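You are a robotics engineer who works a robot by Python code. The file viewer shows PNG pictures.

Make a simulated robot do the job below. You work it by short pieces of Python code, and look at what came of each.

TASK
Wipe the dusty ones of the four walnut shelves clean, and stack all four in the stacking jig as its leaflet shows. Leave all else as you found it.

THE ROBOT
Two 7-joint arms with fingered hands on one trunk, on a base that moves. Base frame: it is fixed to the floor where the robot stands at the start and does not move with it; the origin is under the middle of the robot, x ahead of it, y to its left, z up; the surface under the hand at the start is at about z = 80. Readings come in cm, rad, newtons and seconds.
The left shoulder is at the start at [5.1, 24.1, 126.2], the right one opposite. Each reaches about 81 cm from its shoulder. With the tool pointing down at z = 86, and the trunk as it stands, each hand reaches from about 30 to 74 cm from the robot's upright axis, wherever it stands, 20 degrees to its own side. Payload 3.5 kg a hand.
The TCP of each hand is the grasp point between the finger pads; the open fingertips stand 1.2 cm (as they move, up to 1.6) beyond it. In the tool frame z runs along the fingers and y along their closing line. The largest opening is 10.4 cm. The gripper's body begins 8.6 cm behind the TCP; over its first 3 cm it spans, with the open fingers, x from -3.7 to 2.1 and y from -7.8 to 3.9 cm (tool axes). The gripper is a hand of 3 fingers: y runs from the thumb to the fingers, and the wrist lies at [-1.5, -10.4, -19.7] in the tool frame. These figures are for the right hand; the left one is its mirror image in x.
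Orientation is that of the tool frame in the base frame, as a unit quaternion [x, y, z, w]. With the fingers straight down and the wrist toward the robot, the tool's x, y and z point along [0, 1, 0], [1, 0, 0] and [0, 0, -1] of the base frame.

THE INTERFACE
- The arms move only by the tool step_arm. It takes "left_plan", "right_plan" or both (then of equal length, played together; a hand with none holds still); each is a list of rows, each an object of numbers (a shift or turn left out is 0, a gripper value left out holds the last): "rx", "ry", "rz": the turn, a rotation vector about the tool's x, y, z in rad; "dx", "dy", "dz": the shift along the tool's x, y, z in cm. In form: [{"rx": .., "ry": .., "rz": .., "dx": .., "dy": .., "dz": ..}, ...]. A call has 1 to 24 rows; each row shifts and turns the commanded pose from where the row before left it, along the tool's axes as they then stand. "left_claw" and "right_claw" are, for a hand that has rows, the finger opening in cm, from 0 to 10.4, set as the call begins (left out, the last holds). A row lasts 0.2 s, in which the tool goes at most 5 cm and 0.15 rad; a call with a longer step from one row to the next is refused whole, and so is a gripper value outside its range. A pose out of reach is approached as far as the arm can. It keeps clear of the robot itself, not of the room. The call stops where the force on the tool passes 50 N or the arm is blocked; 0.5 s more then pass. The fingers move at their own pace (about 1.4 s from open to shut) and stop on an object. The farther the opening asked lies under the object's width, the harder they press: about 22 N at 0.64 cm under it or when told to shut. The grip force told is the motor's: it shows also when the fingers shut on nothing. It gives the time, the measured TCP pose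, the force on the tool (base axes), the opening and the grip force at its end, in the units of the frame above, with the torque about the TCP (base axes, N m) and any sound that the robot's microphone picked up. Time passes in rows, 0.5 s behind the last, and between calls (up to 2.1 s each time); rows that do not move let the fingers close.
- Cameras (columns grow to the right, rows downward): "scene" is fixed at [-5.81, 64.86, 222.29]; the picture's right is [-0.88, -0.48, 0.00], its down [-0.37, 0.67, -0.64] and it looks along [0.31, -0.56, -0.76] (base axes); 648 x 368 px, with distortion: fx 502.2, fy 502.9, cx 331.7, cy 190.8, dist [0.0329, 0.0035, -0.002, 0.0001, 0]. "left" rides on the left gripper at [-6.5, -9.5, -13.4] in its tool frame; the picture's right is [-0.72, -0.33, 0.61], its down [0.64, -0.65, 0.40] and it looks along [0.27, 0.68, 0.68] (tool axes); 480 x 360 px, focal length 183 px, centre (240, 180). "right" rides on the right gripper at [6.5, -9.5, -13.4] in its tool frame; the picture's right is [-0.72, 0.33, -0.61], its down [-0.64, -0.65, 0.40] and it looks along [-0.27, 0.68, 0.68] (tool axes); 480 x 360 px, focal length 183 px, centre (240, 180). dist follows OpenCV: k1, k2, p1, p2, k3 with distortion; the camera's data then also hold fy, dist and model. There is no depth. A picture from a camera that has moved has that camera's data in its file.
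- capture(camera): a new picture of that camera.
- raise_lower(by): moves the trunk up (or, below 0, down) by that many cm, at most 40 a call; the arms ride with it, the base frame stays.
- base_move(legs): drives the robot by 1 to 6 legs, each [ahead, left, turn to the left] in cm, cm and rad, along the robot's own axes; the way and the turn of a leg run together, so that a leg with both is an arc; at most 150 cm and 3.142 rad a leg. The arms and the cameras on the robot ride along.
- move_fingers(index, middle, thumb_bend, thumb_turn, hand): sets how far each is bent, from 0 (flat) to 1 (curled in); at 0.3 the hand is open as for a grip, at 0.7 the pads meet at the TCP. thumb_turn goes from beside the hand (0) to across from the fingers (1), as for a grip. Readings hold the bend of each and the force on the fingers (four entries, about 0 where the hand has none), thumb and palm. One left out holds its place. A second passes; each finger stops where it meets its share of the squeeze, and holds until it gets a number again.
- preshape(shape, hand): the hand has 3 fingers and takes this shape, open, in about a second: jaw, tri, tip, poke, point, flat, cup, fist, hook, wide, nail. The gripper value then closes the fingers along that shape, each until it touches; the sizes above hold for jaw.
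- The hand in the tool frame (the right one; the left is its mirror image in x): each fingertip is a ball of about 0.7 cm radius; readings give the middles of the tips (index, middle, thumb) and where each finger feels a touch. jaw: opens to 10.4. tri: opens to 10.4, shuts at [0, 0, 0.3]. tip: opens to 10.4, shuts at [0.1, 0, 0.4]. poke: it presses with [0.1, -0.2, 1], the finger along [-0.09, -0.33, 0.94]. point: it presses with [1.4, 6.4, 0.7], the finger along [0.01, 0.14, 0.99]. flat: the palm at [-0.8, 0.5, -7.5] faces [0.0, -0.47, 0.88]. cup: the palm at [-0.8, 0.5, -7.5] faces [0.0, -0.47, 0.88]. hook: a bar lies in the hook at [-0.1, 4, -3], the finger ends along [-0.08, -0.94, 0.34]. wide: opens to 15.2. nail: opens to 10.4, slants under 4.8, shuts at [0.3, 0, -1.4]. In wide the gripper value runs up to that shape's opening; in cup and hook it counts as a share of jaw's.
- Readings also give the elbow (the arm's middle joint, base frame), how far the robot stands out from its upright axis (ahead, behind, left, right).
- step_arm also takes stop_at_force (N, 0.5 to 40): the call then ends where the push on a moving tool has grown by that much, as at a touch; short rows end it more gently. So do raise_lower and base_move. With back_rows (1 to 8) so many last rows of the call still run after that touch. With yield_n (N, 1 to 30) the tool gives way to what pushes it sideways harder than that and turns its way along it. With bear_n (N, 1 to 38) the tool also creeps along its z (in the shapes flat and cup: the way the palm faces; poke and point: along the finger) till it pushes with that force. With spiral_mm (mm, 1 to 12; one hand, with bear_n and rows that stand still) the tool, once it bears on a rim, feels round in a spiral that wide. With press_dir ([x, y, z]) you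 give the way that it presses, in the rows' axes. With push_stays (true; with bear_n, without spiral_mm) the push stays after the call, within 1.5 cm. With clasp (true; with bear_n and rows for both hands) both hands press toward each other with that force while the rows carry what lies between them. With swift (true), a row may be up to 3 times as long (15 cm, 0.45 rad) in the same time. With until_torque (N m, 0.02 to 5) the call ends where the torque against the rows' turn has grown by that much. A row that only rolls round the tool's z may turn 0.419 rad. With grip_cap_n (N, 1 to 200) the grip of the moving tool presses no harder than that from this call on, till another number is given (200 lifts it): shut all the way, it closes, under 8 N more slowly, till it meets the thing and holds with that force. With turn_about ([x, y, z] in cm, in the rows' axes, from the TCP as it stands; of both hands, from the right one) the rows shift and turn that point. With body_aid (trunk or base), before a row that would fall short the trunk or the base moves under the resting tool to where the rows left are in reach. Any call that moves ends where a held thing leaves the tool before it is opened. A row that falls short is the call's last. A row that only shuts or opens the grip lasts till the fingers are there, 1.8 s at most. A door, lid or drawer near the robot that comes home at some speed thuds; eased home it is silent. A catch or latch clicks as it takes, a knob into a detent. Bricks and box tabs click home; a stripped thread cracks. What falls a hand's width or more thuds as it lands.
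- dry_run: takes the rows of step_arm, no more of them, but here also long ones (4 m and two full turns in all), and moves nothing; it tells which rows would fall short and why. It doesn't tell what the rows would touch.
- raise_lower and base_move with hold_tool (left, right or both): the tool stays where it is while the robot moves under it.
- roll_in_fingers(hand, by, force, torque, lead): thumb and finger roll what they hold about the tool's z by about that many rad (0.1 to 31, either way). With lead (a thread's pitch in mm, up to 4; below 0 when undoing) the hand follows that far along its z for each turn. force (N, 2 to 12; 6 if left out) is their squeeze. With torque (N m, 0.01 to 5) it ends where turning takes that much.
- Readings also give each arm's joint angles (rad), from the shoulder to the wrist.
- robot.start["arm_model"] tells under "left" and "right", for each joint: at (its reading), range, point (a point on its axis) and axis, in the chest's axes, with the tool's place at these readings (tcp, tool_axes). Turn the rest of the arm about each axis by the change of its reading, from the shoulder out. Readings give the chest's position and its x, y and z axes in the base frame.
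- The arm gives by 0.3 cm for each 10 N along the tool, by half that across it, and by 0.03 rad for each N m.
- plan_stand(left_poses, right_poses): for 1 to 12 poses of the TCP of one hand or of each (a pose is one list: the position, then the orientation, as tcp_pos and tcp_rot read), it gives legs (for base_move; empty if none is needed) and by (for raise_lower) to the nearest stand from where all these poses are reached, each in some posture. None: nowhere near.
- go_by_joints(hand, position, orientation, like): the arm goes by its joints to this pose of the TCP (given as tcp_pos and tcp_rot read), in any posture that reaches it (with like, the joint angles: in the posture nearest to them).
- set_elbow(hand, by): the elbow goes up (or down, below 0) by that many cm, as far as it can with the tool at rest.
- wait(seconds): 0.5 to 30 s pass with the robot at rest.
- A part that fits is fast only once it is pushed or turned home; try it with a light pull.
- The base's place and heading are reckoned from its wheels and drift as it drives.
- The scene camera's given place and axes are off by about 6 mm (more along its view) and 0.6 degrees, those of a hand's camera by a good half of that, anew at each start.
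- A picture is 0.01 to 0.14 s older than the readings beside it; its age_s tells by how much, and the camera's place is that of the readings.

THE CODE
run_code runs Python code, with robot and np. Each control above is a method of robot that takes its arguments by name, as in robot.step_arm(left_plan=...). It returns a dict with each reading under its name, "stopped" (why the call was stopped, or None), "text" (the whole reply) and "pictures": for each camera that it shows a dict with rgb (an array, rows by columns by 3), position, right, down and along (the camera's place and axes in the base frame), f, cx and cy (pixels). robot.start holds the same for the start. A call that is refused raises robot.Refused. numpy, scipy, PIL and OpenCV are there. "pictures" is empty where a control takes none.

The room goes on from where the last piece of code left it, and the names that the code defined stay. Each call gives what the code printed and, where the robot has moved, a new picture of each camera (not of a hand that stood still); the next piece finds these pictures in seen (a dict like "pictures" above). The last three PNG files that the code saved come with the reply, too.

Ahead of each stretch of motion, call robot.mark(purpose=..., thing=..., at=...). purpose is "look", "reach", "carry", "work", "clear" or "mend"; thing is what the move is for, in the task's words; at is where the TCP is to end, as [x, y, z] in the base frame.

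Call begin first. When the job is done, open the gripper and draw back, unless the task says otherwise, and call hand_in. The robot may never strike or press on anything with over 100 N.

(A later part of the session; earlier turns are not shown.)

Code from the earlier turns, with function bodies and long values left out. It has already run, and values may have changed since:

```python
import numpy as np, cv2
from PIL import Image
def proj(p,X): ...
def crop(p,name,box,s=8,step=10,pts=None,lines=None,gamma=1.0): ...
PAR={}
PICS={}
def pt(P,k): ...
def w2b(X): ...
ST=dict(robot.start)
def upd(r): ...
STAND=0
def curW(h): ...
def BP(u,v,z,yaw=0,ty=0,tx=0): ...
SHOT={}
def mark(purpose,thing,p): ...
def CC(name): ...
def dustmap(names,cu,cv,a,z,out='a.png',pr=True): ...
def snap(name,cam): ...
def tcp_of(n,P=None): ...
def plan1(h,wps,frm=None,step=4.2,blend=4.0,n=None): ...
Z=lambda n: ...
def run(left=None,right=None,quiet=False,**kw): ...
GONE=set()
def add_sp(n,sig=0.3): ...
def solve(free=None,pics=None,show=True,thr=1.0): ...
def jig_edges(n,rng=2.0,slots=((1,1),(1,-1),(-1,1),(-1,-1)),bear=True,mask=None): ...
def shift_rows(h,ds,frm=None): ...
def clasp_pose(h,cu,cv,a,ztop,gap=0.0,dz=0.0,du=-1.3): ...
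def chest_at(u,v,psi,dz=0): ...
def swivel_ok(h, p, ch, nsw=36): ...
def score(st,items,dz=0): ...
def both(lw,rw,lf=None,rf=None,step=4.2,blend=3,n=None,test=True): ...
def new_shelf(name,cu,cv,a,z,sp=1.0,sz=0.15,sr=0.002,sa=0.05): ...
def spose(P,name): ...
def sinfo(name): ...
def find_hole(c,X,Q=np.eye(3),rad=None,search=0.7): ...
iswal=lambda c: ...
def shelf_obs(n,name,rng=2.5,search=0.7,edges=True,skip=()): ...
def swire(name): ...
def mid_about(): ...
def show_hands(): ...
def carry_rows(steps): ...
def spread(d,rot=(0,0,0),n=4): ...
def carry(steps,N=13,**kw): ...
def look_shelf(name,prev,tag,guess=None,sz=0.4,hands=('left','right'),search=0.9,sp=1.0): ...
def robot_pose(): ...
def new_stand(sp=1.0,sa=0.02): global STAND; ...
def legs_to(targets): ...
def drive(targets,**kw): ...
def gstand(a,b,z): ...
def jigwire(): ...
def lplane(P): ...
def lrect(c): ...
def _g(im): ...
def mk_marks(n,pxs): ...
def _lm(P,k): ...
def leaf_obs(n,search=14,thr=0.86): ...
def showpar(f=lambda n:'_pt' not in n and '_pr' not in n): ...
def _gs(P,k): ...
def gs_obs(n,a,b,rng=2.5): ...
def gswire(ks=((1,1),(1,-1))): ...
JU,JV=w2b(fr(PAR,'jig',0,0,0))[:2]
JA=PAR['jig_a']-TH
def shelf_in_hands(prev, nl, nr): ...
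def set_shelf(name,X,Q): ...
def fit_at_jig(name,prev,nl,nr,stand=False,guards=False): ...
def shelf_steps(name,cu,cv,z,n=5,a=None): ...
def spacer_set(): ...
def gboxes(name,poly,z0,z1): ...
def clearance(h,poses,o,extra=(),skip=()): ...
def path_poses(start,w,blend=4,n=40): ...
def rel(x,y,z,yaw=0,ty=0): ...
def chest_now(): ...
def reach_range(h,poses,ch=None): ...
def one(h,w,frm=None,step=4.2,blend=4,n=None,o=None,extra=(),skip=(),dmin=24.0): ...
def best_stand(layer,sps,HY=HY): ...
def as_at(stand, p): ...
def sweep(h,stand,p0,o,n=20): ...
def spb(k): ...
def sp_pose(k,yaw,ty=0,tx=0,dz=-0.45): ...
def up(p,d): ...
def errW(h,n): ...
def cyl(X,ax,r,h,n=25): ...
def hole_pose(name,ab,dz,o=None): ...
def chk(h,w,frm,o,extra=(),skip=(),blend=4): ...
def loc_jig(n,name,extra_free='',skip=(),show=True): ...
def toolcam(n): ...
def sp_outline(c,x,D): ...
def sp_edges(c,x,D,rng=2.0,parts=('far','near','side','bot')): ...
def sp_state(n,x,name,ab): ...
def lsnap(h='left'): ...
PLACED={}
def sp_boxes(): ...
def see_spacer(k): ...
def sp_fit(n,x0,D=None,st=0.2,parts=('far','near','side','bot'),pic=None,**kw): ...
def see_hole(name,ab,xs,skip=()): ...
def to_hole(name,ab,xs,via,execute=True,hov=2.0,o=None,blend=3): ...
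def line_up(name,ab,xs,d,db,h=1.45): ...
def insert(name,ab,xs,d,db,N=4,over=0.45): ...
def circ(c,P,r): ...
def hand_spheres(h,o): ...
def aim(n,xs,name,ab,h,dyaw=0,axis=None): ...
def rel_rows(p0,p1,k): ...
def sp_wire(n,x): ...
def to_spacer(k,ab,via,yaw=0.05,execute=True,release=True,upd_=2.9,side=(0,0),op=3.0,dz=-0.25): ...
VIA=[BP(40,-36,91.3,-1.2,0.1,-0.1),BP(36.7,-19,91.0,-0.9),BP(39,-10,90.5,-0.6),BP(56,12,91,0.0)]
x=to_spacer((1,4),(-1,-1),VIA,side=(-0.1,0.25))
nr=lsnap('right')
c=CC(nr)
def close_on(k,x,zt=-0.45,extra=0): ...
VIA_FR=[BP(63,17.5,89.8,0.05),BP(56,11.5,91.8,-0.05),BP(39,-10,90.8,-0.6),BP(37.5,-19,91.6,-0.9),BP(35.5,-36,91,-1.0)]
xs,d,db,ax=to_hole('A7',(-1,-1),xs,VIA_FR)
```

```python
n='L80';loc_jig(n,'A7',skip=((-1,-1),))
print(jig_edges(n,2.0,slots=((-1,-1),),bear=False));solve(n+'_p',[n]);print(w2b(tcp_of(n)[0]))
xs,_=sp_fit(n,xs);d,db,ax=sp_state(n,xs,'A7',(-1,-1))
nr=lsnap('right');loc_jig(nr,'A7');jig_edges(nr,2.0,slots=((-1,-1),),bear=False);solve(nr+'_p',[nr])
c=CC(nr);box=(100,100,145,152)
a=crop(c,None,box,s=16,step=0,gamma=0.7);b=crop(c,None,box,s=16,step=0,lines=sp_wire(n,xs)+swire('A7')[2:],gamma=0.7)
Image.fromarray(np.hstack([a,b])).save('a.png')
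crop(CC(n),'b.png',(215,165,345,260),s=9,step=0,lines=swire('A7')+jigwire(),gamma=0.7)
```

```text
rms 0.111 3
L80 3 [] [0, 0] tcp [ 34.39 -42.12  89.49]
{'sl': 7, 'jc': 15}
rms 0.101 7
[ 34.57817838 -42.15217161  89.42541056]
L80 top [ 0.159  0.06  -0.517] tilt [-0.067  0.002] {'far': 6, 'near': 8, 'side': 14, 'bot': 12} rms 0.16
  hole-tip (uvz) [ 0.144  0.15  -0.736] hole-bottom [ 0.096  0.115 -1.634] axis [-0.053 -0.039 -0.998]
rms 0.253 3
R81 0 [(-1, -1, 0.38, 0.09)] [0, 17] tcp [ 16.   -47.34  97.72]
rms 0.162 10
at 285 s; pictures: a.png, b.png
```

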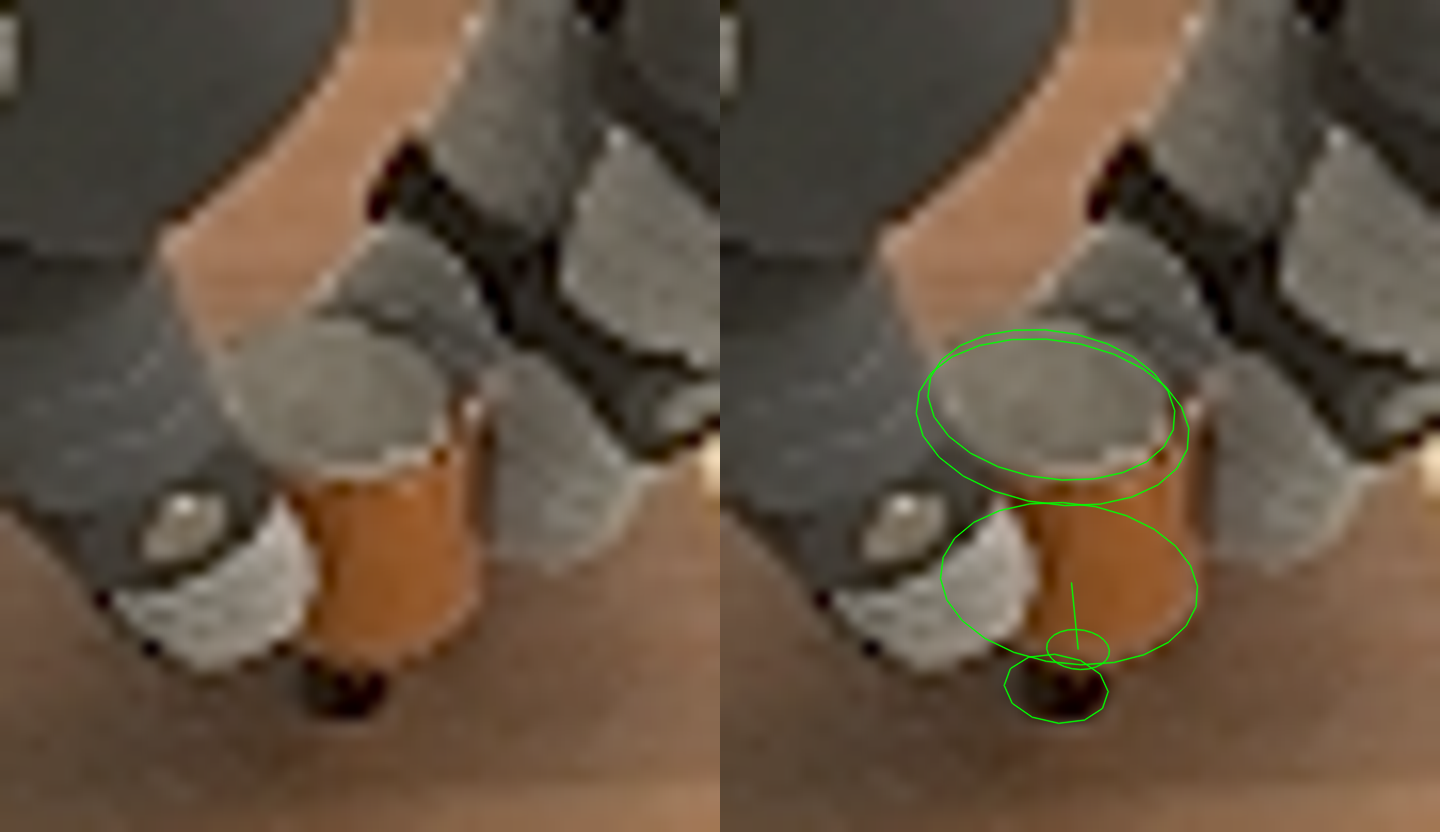

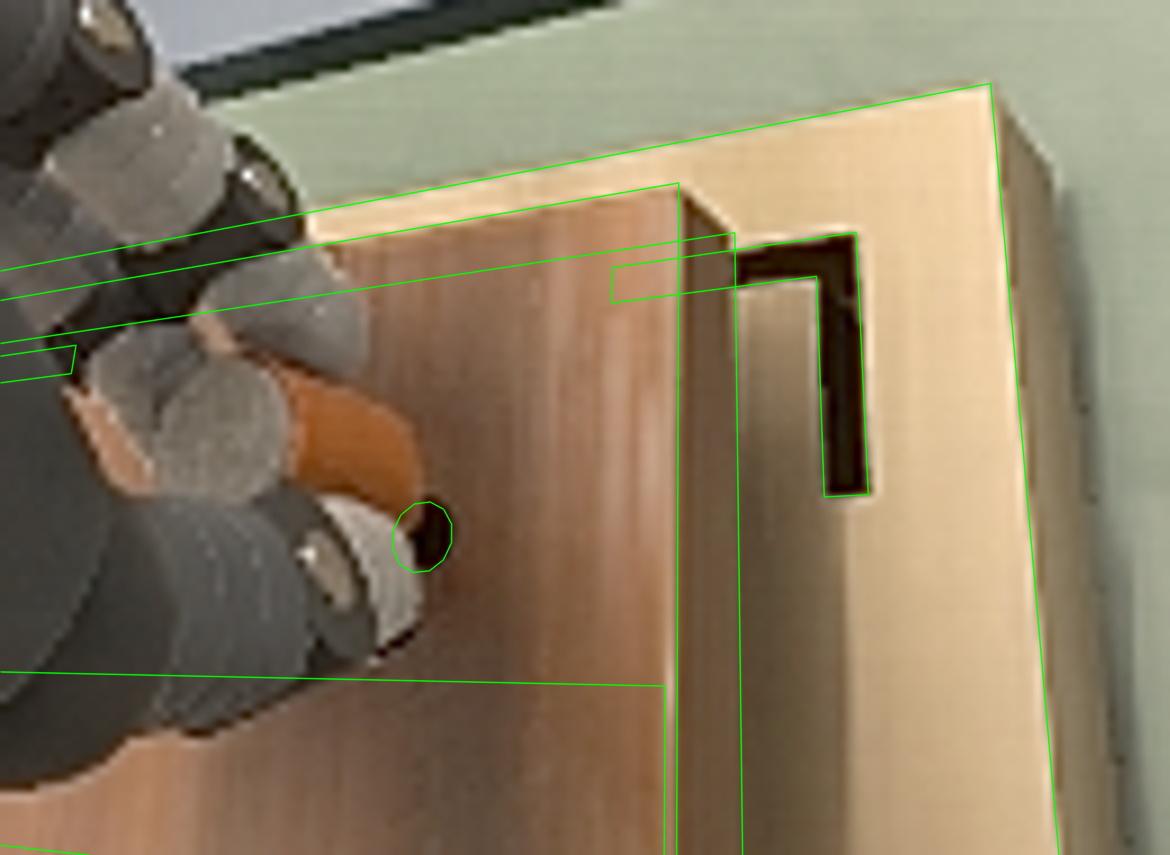

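```python
xs,d,db,ax=insert('A7',(-1,-1),xs,np.array([0.1,0.11,0]),db,over=0.55)
nr=lsnap('right');loc_jig(nr,'A7',skip=((-1,-1),));jig_edges(nr,2.0,slots=((-1,-1),),bear=False);solve(nr+'_p',[nr])
c=CC(nr);crop(c,'b.png',(95,105,150,160),s=14,step=0,lines=cyl(pt(PAR,('sf','A7','h',-1,-1)),np.array([0,0,1.]),1.0,2.0),gamma=0.8)
```

```text
STOPPED: stopped in row 10 (left hand): the force on the tool changed by as much as was asked; the commanded pose now lies on the row's line, as far along as the tool got
left uvz [ 34.66 -42.01  87.87] yaw -1.003 F [-1.  -1.3  1.9] T [-0.02, -0.02, 0.0] open 1.04 gf 7.8 elbow [ 37.  -5. 109.] q [ 1.03  0.   -1.38  1.34  0.39 -1.2   0.99]
  > left joints allow a turn about the tool's z of: [1.396, -1.047]
  > stopped in row 10 (left hand): the force on the tool changed by as much as was asked; the commanded pose now lies on the row's line, as far along as the tool got
rms 0.902 3
   L82 ('lm', 22) [-0.8 -1.9]
L82 3 [] [0, 0] tcp [ 34.6  -41.99  87.91]
L82 top [ 0.167  0.124 -0.517] tilt [-0.045  0.019] {'far': 8, 'near': 5, 'side': 13, 'bot': 10} rms 0.15
[[-0.9, 1.09, 0.43], [0.98, 1.11, 0.49], [-0.06, -1.57, 0.32]] [3.9, 6.1, 0.0, 0.0, 8.1, 0.0]
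  hole-tip (uvz) [-0.009  0.046  0.779] hole-bottom [-0.03   0.009 -0.12 ] axis [-0.023 -0.041 -0.999]
rms 0.109 2
R83 0 [] [0, 28] tcp [ 15.9  -47.33  97.65]
rms 0.114 9
at 288 s; pictures: scene, left, a.png, b.png
```

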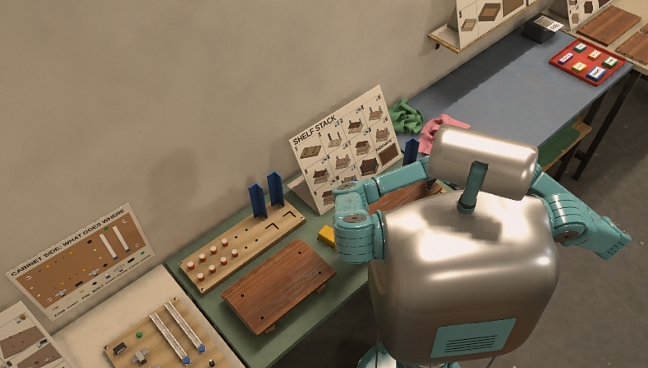

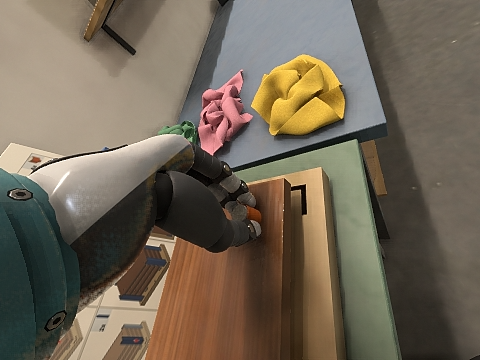

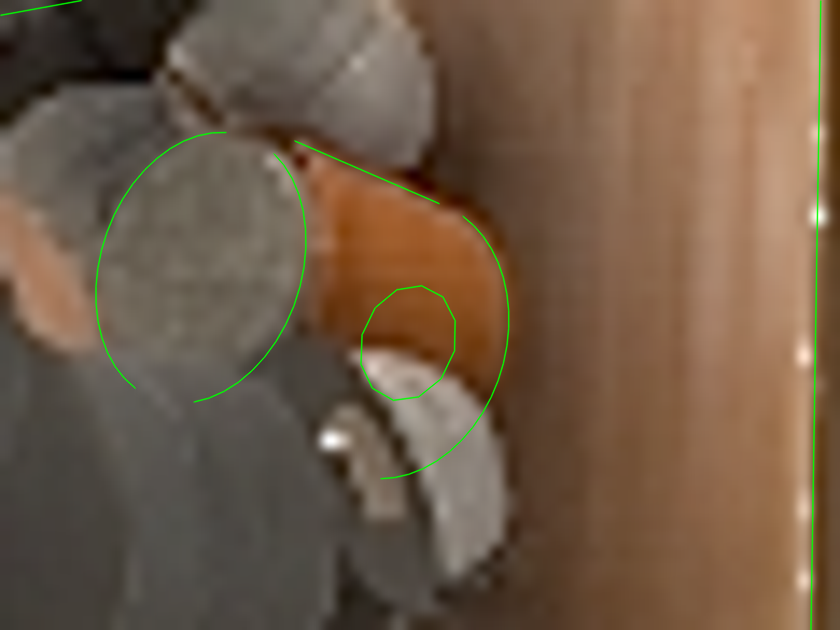

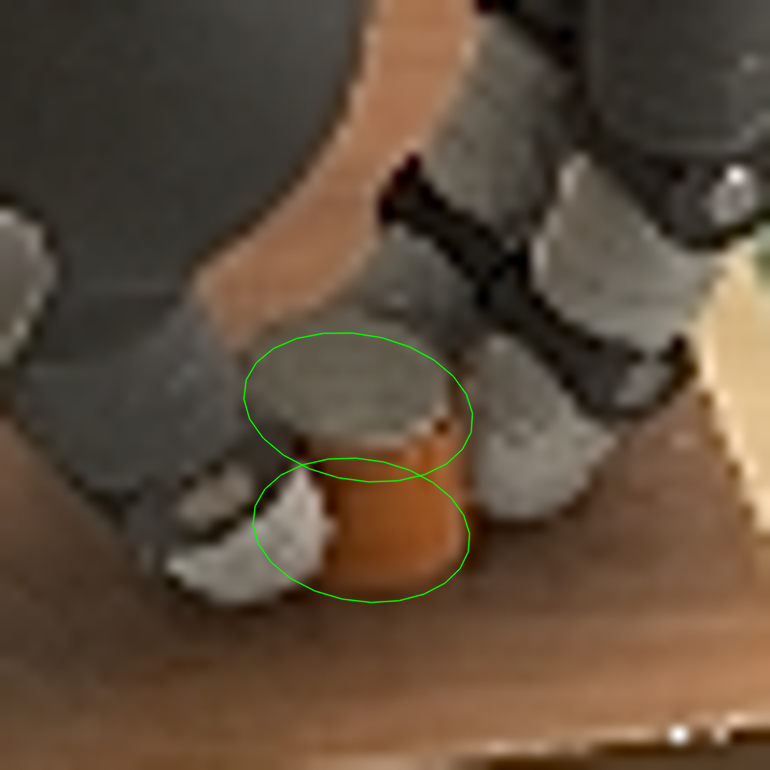

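```python
PLACED[(0,-1,-1)]=w2b(pt(PAR,('sf','A7','h',-1,-1)));sp_boxes()
ZT=[86.11,89.91,93.71,97.51]
for ub in(-2,-4,-6,-8):
    it=[(h,'pile',clasp_pose(h,39.7,20,0,87.45)) for h in('left','right')]+[(h,'back',clasp_pose(h,34.5,20,0,91.6)) for h in('left','right')]
    it2=[(h,'jig',clasp_pose(h,JU,JV,0,ZT[1])) for h in('left','right')]+[(h,'up',clasp_pose(h,JU,JV,0,ZT[1]+6,2)) for h in('left','right')]
    print(ub,score((ub,20,0),it),score((ub,JV,0),it2),[round(swivel_ok(h,p,chest_at(ub,20,0))[0],2) for h,_,p in it])
P2=(-5,20,0.0)
HL=clasp_pose('left',39.7,20,0,87.45,gap=1.5,dz=14.6);HR=clasp_pose('right',39.7,20,0,87.45,gap=1.5,dz=14.6)
TL,TR=as_at(P2,HL),as_at(P2,HR);print(w2b(TL[0]),w2b(TR[0]))
print(sweep('left',P2,TL,10.4),sweep('right',P2,TR,7))
p0=curW('left');p1=up(p0,2.9)
w=[BP(35.5,-38,97,-0.95),BP(39,-27,102,-0.75,-0.15),TL]
ps=path_poses(p1,w,4);print(reach_range('left',ps),clearance('left',ps,3.6))
ps=path_poses(curW('right'),[TR],4);print(reach_range('right',ps),clearance('right',ps,7))
```

```text
-2 (np.float64(2.1901308267140287), 'back', 'left') (np.float64(4.060589472222123), 'up', 'right') [np.float64(0.34), np.float64(0.34), np.float64(0.08), np.float64(0.08)]
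-4 (np.float64(3.765590437283443), 'back', 'left') (np.float64(5.877852958585489), 'up', 'right') [np.float64(0.41), np.float64(0.41), np.float64(0.14), np.float64(0.14)]
-6 (np.float64(5.3936328953920665), 'back', 'left') (np.float64(7.717469417878505), 'up', 'right') [np.float64(0.48), np.float64(0.48), np.float64(0.21), np.float64(0.21)]
-8 (np.float64(7.0658571267628965), 'back', 'left') (np.float64(9.575709353785427), 'up', 'right') [np.float64(0.55), np.float64(0.55), np.float64(0.27), np.float64(0.27)]
[ 45.56396065 -16.36691721 101.72      ] [ 25.29381632 -44.40762421 101.72      ]
((np.float64(3.0), 'guard111', 0, 6), np.float64(0.5)) ((np.float64(3.71), 'guard110', 13, 6), np.float64(0.5))
(np.float64(28.7), np.float64(48.3)) (np.float64(1.65), 'spcP(0, -1, -1)', 0, 6)
(np.float64(23.6), np.float64(28.6)) (np.float64(13.58), 'spcP(0, -1, -1)', 39, 0)
at 288 s; pictures: none, as the robot has not moved
```

```python
P2=(-6,20,0.0);TL,TR=as_at(P2,HL),as_at(P2,HR)
w=[BP(35.5,-38,97,-0.95),BP(39.5,-27,102,-0.75,-0.15),TL]
pre=shift_rows('left',[(0,0,0),(0,0,0.08),(0,0,0.5),(0,0,1.0),(0,0,1.32)])
a=plan1('left',w,p1,4.2,4);b=plan1('right',[TR],None,4.2,4,len(a))
print(len(a),robot.dry_run(left_plan=pre+a,right_plan=Z(5)+b)['text'].split('\n')[0])
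mark('clear','spacer',TL)
run(left=pre+a,right=Z(5)+b,left_claw=3.6)
nl=lsnap();nr=lsnap('right')
for n_ in(nl,nr): loc_jig(n_,'A7',skip=((1,1),(1,-1),(-1,1),(-1,-1)))
def spw(name): return [l for a in(1,-1) for b in(1,-1) for l in cyl(pt(PAR,('sf',name,'h',a,b)),np.array([0,0,1.]),1.0,2.0)]
def spcrops(n,name,out,s=9,k=20):
    c=CC(n);ims=[]
    for a in(1,-1):
        for b in(1,-1):
            q=proj(c,pt(PAR,('sf',name,'h',a,b))+[0,0,1])[0].astype(int)
            if k<q[0]<c['rgb'].shape[1]-k and k<q[1]<c['rgb'].shape[0]-k: ims.append(crop(c,None,(q[0]-k,q[1]-k,q[0]+k,q[1]+k),s=s,step=0,lines=spw(name),gamma=0.8))
    if ims: Image.fromarray(np.hstack(ims)).save(out)
spcrops(nl,'A7','a.png');spcrops(nr,'A7','b.png')
```

```text
9 every row is in reach
left uvz [ 46.51 -16.63 101.88] yaw -0.627 F [-0.7  0.5 -0.3] T [0.02, 0.03, -0.03] open 3.4 gf 0.1 elbow [ 44.  22. 113.] q [ 0.87  0.95 -0.87  2.28  0.76 -1.37  1.19]
right uvz [ 26.09 -44.97 101.76] yaw -0.63 F [ 0.8 -0.7  0. ] T [0.02, 0.01, -0.01] open 7.07 gf 0.0 elbow [ -9. -50. 105.] q [ 0.57  0.67 -0.47  2.29  0.63 -1.61  0.93]
  > left joints allow a turn about the tool's z of: [4.014, -1.745]
  > right joints allow a turn about the tool's z of: [0.524, -4.014]
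rms 0.08 23
L84 20 [] [13, 31] tcp [ 46.58 -16.61 101.81]
rms 0.134 20
R85 18 [] [0, 14] tcp [ 26.1  -44.97 101.79]
at 292 s; pictures: scene, right, left, a.png, b.png
```

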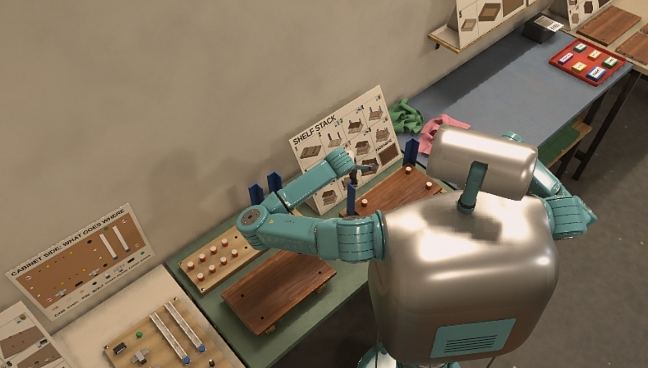

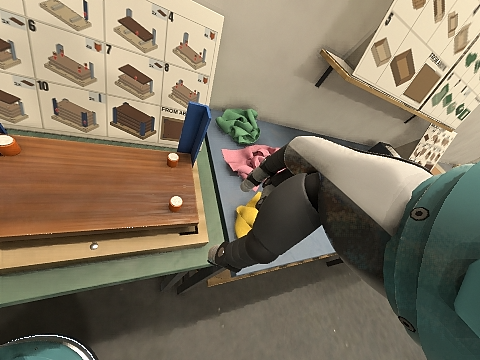

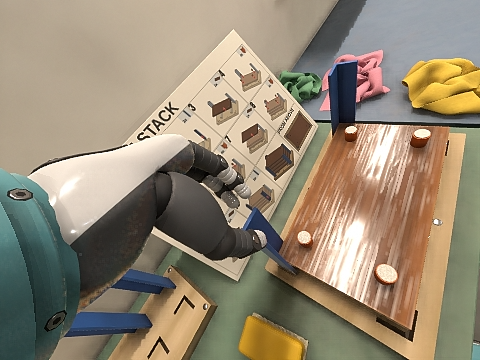

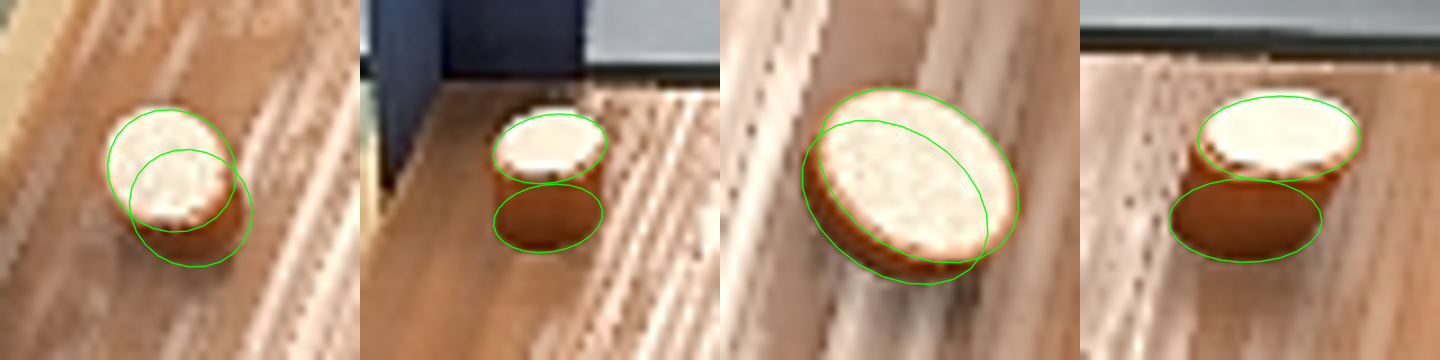

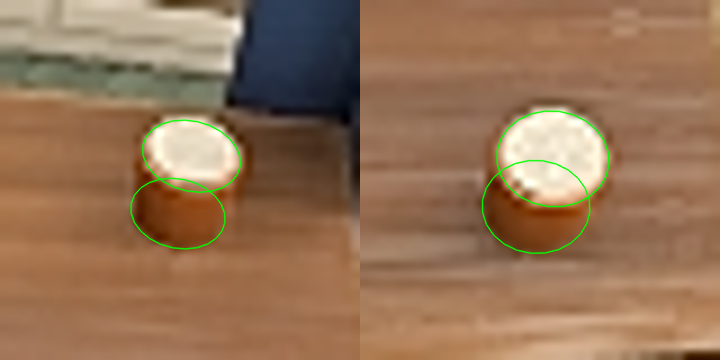

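```python
print(sweep('left',P2,curW('left'),10.4),sweep('right',P2,curW('right'),7))
mark('reach','shelf',clasp_pose('left',39.7,20,0,87.45))
upd(robot.preshape(shape='tip',hand='left'))
drive([P2])
nl=lsnap();nr=lsnap('right');snap('S87','scene')
for n_ in(nl,nr): add_sp(n_)
solve(f'{nl}_|{nr}_|st{STAND}_[xya]$',[nl,nr]);print(robot_pose(),nl,nr)
```

```text
((np.float64(3.79), 'guard111', 1, 0), np.float64(0.4)) ((np.float64(3.51), 'guard110', 13, 6), np.float64(0.4))
[[-13.86, 22.18, 0.63]] -> (array([-6.44994283, 19.78565996]), np.float64(0.002080974574073413))
left uvz [ 37.92  37.52 101.78] yaw -0.003 F [ 0.3 -0.3  0.4] T [-0.01, -0.04, 0.01] open 9.01 gf 0.0 elbow [ 14.  67. 114.] q [ 0.87  0.94 -0.87  2.28  0.76 -1.37  1.19]
right uvz [ 37.92   2.7  101.78] yaw -0.007 F [ 0.9  0.1 -0.2] T [0.02, 0.0, -0.03] open 7.07 gf 0.0 elbow [ 12. -22. 105.] q [ 0.57  0.67 -0.47  2.29  0.63 -1.61  0.93]
L86 [(0, 0, np.float64(1.11)), (0, 1, np.float64(1.13)), (0, 2, np.float64(1.09)), (0, 3, np.float64(1.09)), (1, 0, np.float64(1.18)), (1, 1, np.float64(1.16)), (1, 2, np.float64(1.13)), (1, 3, np.float64(1.11))]
R87 [(0, 0, np.float64(1.21)), (0, 1, np.float64(1.12)), (0, 2, np.float64(1.18)), (0, 3, np.float64(1.14)), (1, 0, np.float64(1.12)), (1, 1, np.float64(1.26)), (1, 2, np.float64(1.17)), (1, 3, np.float64(1.13))]
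rms 0.046 16
(array([-6.27805633, 19.09367193]), np.float64(0.003712230777836334)) L86 R87
at 297 s; pictures: scene, right, left
```

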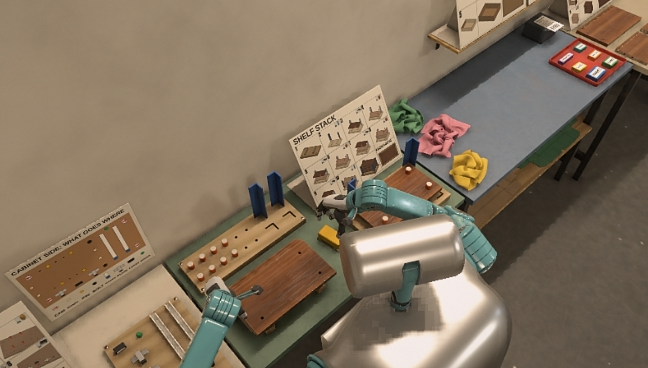

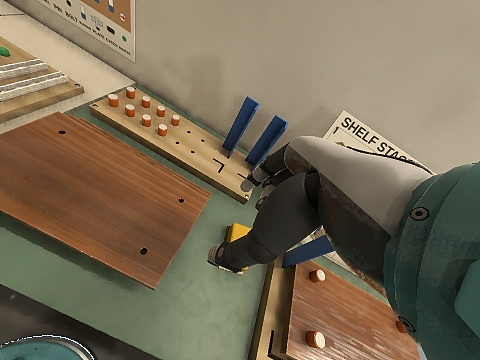

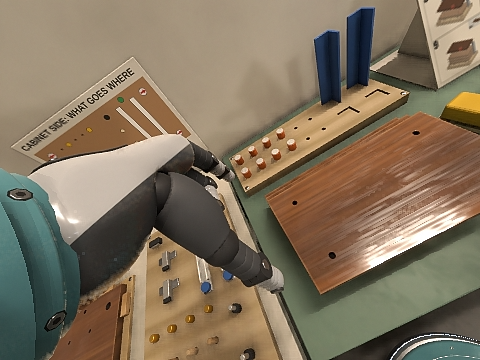

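```python
new_shelf('B0',39.7,20.0,0.0,87.45,sp=0.7,sz=0.1,sr=0.001,sa=0.03)
for s_ in(0.8,0.3):
    print([shelf_obs(n_,'B0',2.5,s_,edges=(s_<0.5)) for n_ in(nl,nr)]);solve(f'{nl}_|{nr}_|st{STAND}_[xya]$|B0_',[nl,nr],show=s_<0.5)
print(sinfo('B0'),robot_pose(),[w2b(tcp_of(n_)[0]).round(2) for n_ in(nl,nr)],[w2b(curW(h)[0]).round(2) for h in('left','right')])
a=crop(CC(nl),None,(240,95,480,305),s=3.5,step=0,lines=swire('B0'));b=crop(CC(nr),None,(0,95,240,305),s=3.5,step=0,lines=swire('B0'))
Image.fromarray(np.hstack([a,b])).save('b.png')
dustmap([nr,'S87'],*sinfo('B0'))
```

```text
[[(-1, 1, np.float64(0.43), np.float64(0.01)), (1, -1, np.float64(0.39), np.float64(0.02)), (1, 1, np.float64(0.39), np.float64(0.01))], [(-1, -1, np.float64(0.42), np.float64(0.01)), (1, -1, np.float64(0.4), np.float64(0.02)), (1, 1, np.float64(0.41), np.float64(0.02))]]
[[(-1, 1, np.float64(0.43), np.float64(0.01)), (1, -1, np.float64(0.39), np.float64(0.02)), (1, 1, np.float64(0.39), np.float64(0.01))], [(-1, -1, np.float64(0.42), np.float64(0.01)), (1, -1, np.float64(0.4), np.float64(0.02)), (1, 1, np.float64(0.41), np.float64(0.02)), 9, 10, 17]]
rms 0.078 25
[np.float64(39.57), np.float64(19.98), np.float64(-0.0062), np.float64(87.38)] (array([-6.31427577, 19.08590997]), np.float64(0.003317030823153433)) [array([ 38.05,  36.83, 101.76]), array([ 37.99,   2.03, 101.79])] [array([ 38.04,  36.88, 101.78]), array([ 38.08,   2.05, 101.78])]
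R87
[[ 42  40  37  36  37  37  38  38  38  37  37  39  39  38  41]
 [ 41  38  36  36  37  37  37  38  39  36  35  37  39  37  40]
 [ 39  36  39  41  40  37  38  39  39  38  37  37  38  38  42]
 [ 41  42  42  41  40  40  38  39  38  39  41  44  43  43  44]
 [ 43  45  43  41  39  39  40  40  41  43  45  44  43  45  47]
 [100  45  45  44  41  42  43  42  44  45  46  46  47  48  48]
 [100 100  42  42  39  40  40  41  42  43  45  44  46  47  48]
 [100 100 100  41  37  35  35  39  38  38  40  40  42  46  48]]
S87
[[114  50  34  34  35  34  36  36  36  38  37  38  37  36  41]
 [118  86  70  53  46  37  36  37  38  36  34  35  38  35  39]
 [112  50  52  65  66  38  38  38  38  36  37  38  38  39  43]
 [ 74  40  40  41  44  40  38  38  37  41  42  43  44  43  45]
 [ 62  42  42  40  38  38  39  40  41  45  46  44  43  43  48]
 [ 43  42  43  43  44  46  46  44  47  48  48  49  48  47  49]
 [ 40  40  41  42  41  43  43  45  45  44  45  47  47  44  46]
 [ 39  39  39  39  40  40  39  44  42  41  44  43  45  46  45]]
at 297 s; pictures: b.png, a.png
```

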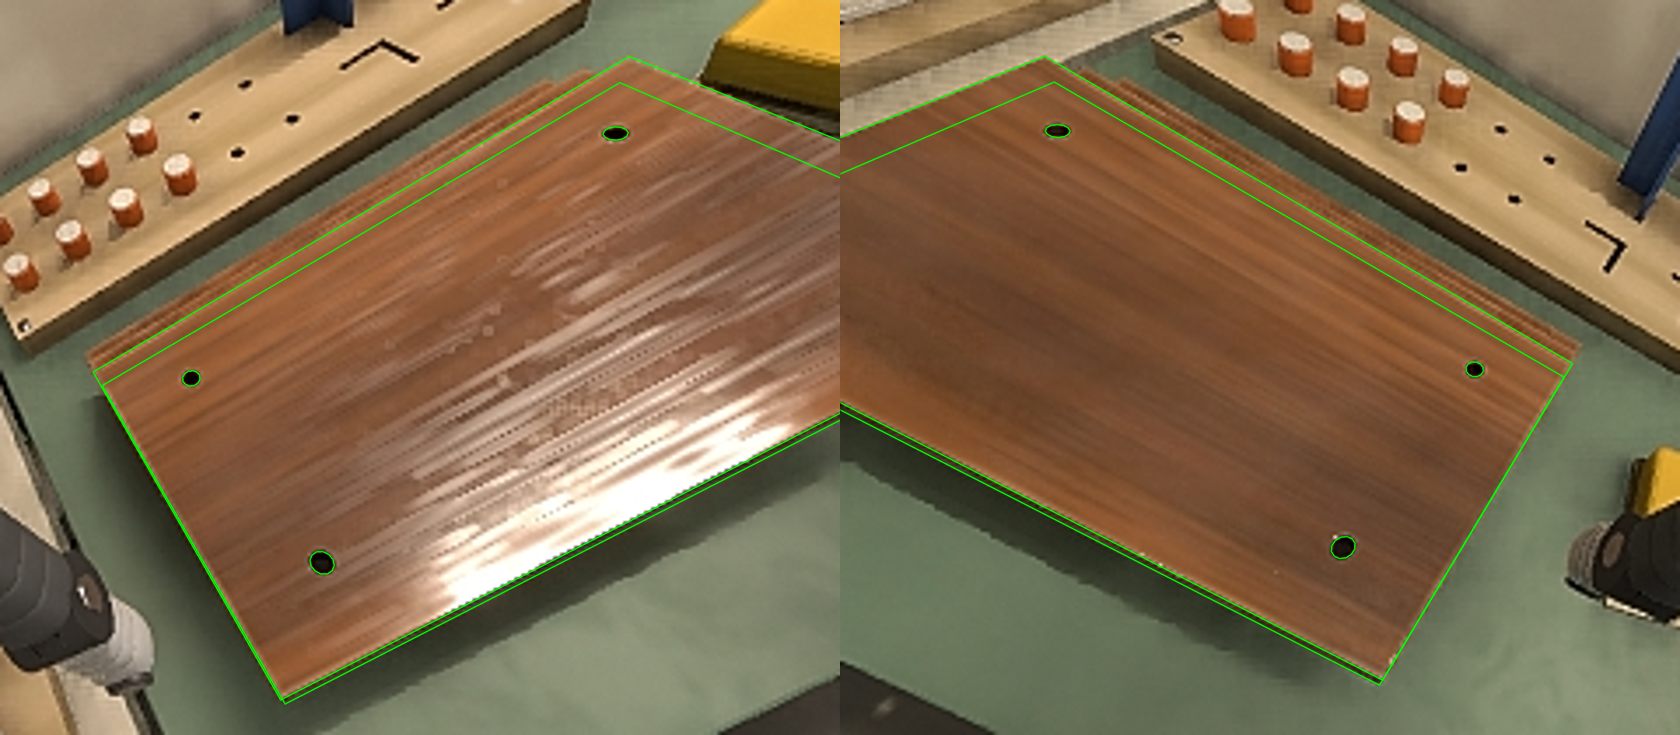

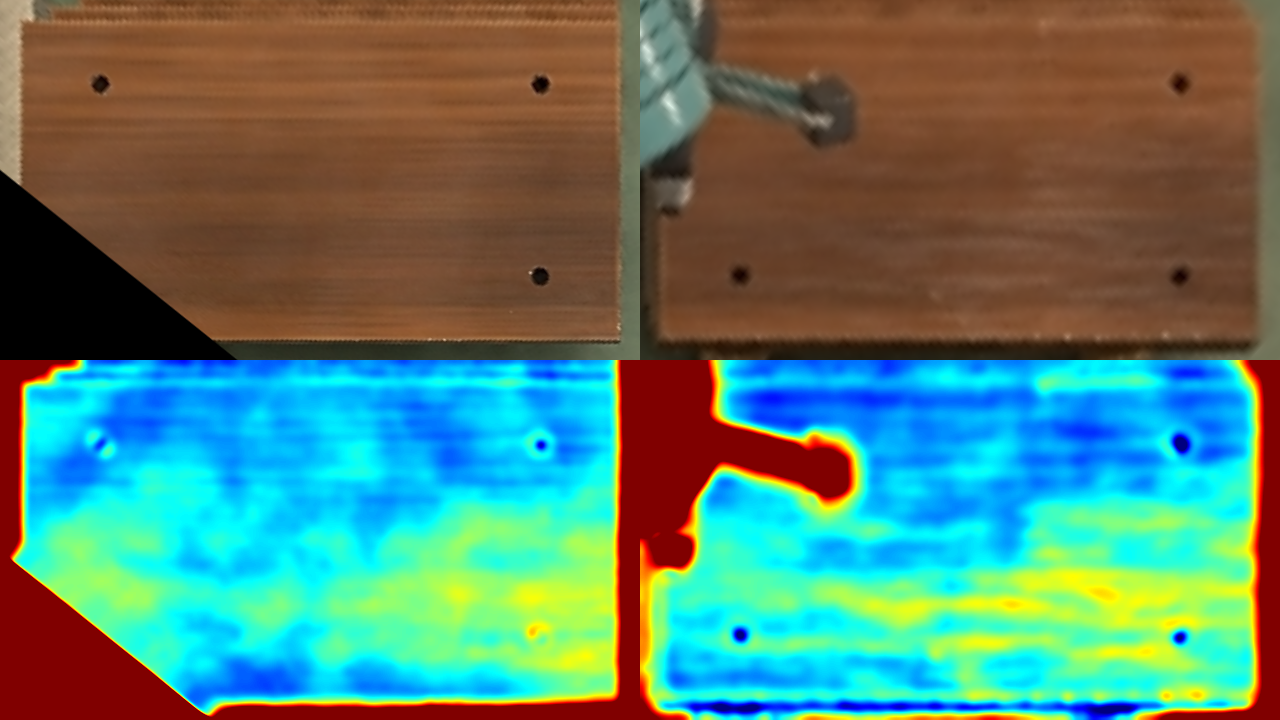

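```python
print(list(SHOT)[:40]);print([k for k in PICS][:12])
a=crop(robot.start['pictures']['scene'],None,(205,225,350,345),s=6,step=0);b=crop(CC('S87'),None,(205,225,350,345),s=6,step=0)
Image.fromarray(np.hstack([a,b])).save('a.png')
Image.fromarray(np.hstack([np.asarray(robot.start['pictures'][h]['rgb']) for h in('left','right')]).astype(np.uint8)).save('b.png')
```

```text
['a1', 'L1', 'R1', 'S1', 'S2a', 'S2b', 'L2', 'R2', 'L3', 'S3', 'L4', 'S4', 'L5', 'S5', 'L6', 'S6', 'S7', 'L7', 'S8', 'L8', 'R8', 'L9', 'R9', 'R10', 'L10', 'S10', 'R11', 'R12', 'L12', 'S12', 'R13', 'R14', 'R15', 'R16', 'R17', 'R18', 'R19', 'R20', 'R21', 'R22']
['S0', 'R0', 'L0', 'L1', 'R10', 'L10', 'R12', 'L12', 'R13', 'R14', 'L9', 'L8']
at 297 s; pictures: a.png, b.png
```

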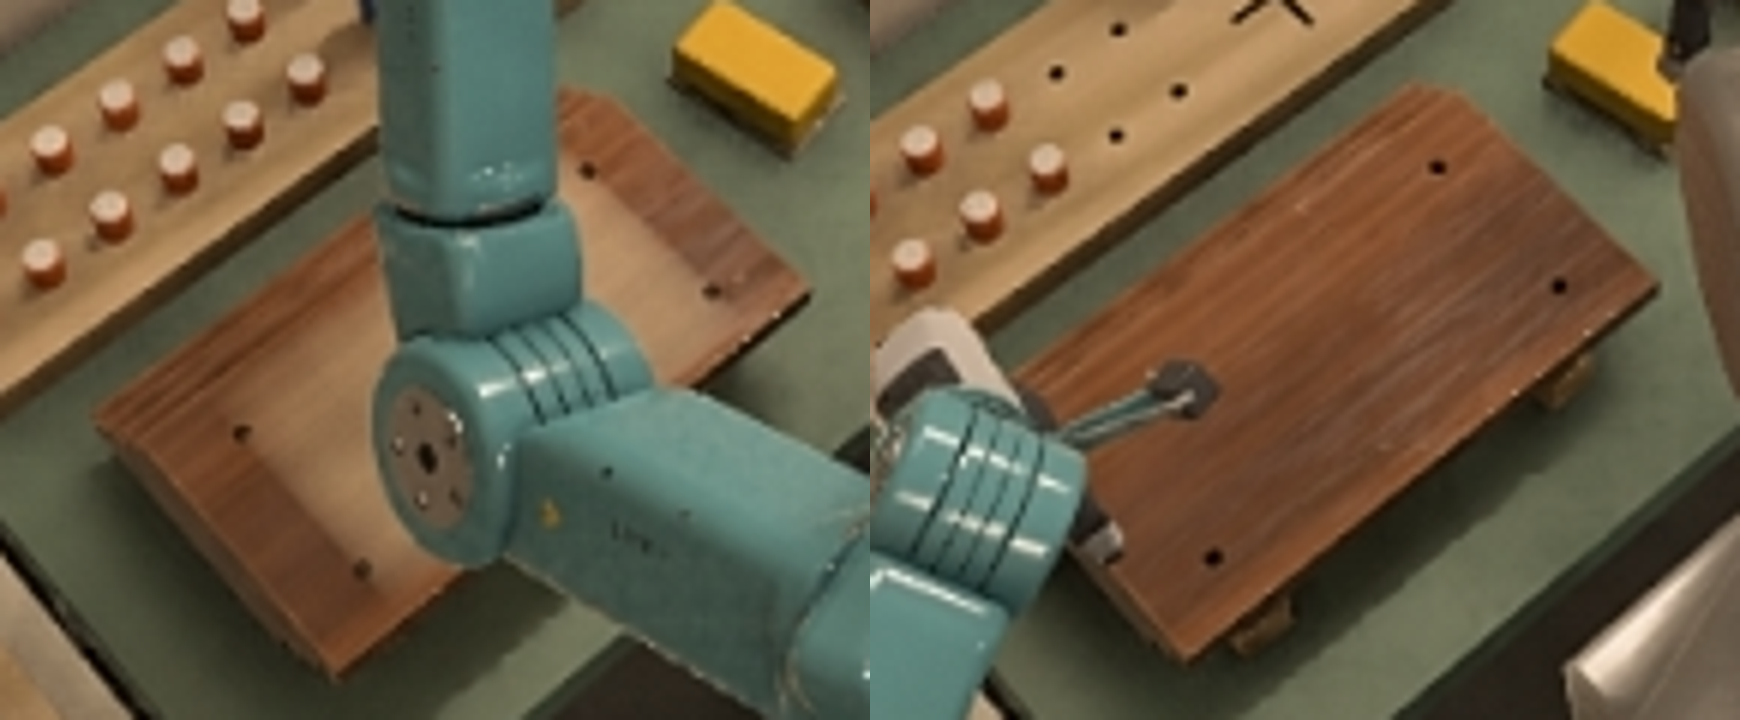

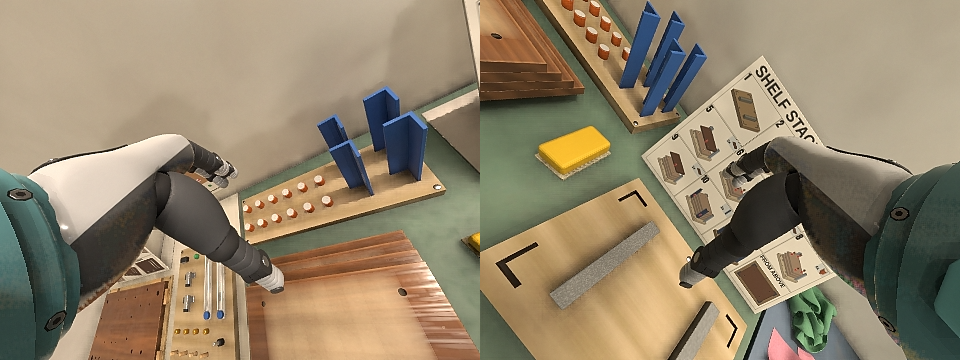

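```python
cu,cv,a_,zt=sinfo('B0')
GL=clasp_pose('left',cu,cv,a_,zt,gap=0.45,dz=-0.05);GR=clasp_pose('right',cu,cv,a_,zt,gap=0.45,dz=-0.05)
a,b=both([up(GL,4),GL],[up(GR,4),GR],lf=tcp_of(nl),rf=tcp_of(nr),n=8)
mark('reach','shelf',GL)
run(a,b,left_claw=7,right_claw=7,grip_cap_n=200)
def at_pile(name,free=False,holes=True):
    ns=[lsnap('left'),lsnap('right')]
    for n_ in ns: add_sp(n_)
    for s_ in(0.6,0.3):
        k=[len(shelf_obs(n_,name,2.5,s_,edges=False)) for n_ in ns];solve('|'.join(n_+'_' for n_ in ns)+(f'|{name}_' if free else ''),ns,show=s_<0.5)
    print(k,sinfo(name),'tilt',round(PAR[name+'_rx'],3),round(PAR[name+'_ry'],3));X,Q=spose(PAR,name)
    for n_,h in zip(ns,('left','right')):
        Xt,Qt=tcp_of(n_);print(h,'tcp in shelf',(Q.T@(Xt-X)).round(2),'tips',[(Q.T@(Xt+Qt@np.array(t)-X)).round(2).tolist() for t in ST[h+'_fingertips']])
    return ns
ns=at_pile('B0')
```

```text
left uvz [38.61 36.34 86.91] yaw -0.002 F [-0.4 -0.4  0.4] T [0.0, -0.05, 0.03] open 7.07 gf 0.1 elbow [ 11.  65. 108.] q [ 0.61  0.86 -1.02  2.02  0.4  -1.03  1.2 ]
right uvz [38.11  3.66 87.11] yaw -0.006 F [0.3 0.2 0.3] T [0.02, 0.01, 0.02] open 7.07 gf 0.1 elbow [  6. -21. 101.] q [ 0.3   0.61 -0.61  2.04  0.33 -1.19  0.88]
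  > left joints allow a turn about the tool's z of: [0.698, -2.094]
  > right joints allow a turn about the tool's z of: [1.222, -3.84]
L88 [(0, 0, np.float64(1.18)), (0, 1, np.float64(1.13)), (0, 2, np.float64(1.19)), (0, 3, np.float64(1.13)), (1, 0, np.float64(1.14)), (1, 1, np.float64(1.11)), (1, 2, np.float64(1.08)), (1, 3, np.float64(1.14))]
R89 [(0, 1, np.float64(1.17)), (0, 2, np.float64(1.14)), (0, 3, np.float64(1.19)), (1, 0, np.float64(1.1)), (1, 1, np.float64(1.11)), (1, 2, np.float64(1.13)), (1, 3, np.float64(1.2))]
rms 0.062 21
[3, 3] [np.float64(39.57), np.float64(19.98), np.float64(-0.0062), np.float64(87.38)] tilt 0.0 -0.0
left tcp in shelf [-1.11 16.31 -0.47] tips [[3.06, 16.18, -0.82], [-1.62, 18.34, 3.89], [-5.46, 16.19, -0.77]]
right tcp in shelf [ -1.43 -16.31  -0.35] tips [[2.74, -16.26, -0.71], [-1.79, -18.34, 3.97], [-5.69, -16.22, -0.6]]
at 302 s; pictures: scene, right, left
```

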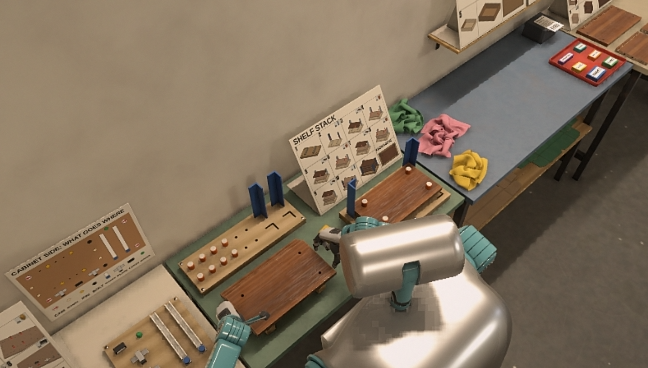

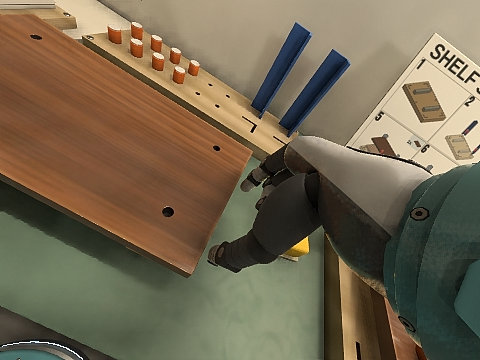

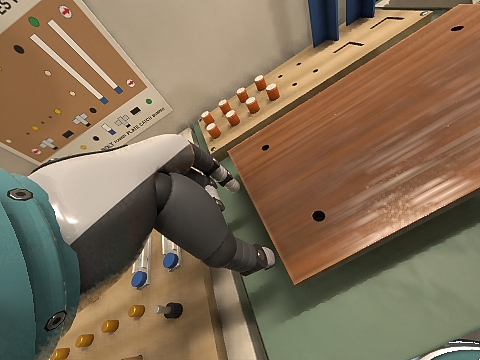

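```python
mark('carry','shelf',clasp_pose('right',JU,JV,JA,ZT[1]))
r=run(Z(6),Z(6),clasp=True,bear_n=12,turn_about=mid_about());show_hands()
ns=at_pile('B0',free=True)
```

```text
left uvz [38.53 35.42 86.96] yaw 0.005 F [-2.7 14.6  2. ] T [0.04, -0.02, 0.08] open 7.29 gf 1.2 elbow [ 11.  64. 107.] q [ 0.62  0.82 -1.02  2.02  0.38 -1.08  1.21]
right uvz [38.18  4.64 87.09] yaw -0.014 F [  0.7 -10.3   0.4] T [-0.07, 0.03, -0.14] open 5.69 gf 3.5 elbow [  7. -20. 101.] q [ 0.32  0.57 -0.62  2.04  0.29 -1.22  0.89]
  > left joints allow a turn about the tool's z of: [0.698, -1.222]
  > right joints allow a turn about the tool's z of: [1.222, -3.84]
   left [[0.09, 4.19, 0.39], [0.89, -0.49, -4.73], [0.3, -4.3, 0.31]] [7.6, 0.0, 0.0, 0.0, 6.2, 0.0] [[-0.31, 4.36, 0.8], None, [-0.26, -4.3, 0.36]]
   right [[-0.15, 3.63, 0.44], [-0.96, -0.48, -5.17], [-0.4, -3.44, 0.27]] [6.9, 0.0, 0.1, 0.0, 3.9, 0.1] [[0.29, 3.58, 0.5], None, [0.21, -3.41, 0.48]]
L90 [(0, 0, np.float64(1.2)), (0, 1, np.float64(1.16)), (0, 2, np.float64(1.15)), (0, 3, np.float64(1.13)), (1, 0, np.float64(1.19)), (1, 1, np.float64(1.13)), (1, 2, np.float64(1.14)), (1, 3, np.float64(1.04))]
R91 [(0, 1, np.float64(1.18)), (0, 2, np.float64(1.19)), (0, 3, np.float64(1.19)), (1, 0, np.float64(1.13)), (1, 1, np.float64(1.14)), (1, 2, np.float64(1.08)), (1, 3, np.float64(1.11))]
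rms 0.047 21
[3, 3] [np.float64(39.57), np.float64(19.98), np.float64(-0.0085), np.float64(87.37)] tilt 0.0 0.0
left tcp in shelf [-1.18 15.4  -0.43] tips [[3.01, 15.45, -0.82], [-1.7, 17.36, 3.96], [-5.48, 15.56, -0.81]]
right tcp in shelf [ -1.27 -15.35  -0.39] tips [[2.37, -15.42, -0.83], [-1.78, -17.52, 4.4], [-4.71, -15.66, -0.76]]
at 304 s; pictures: scene, right, left
```

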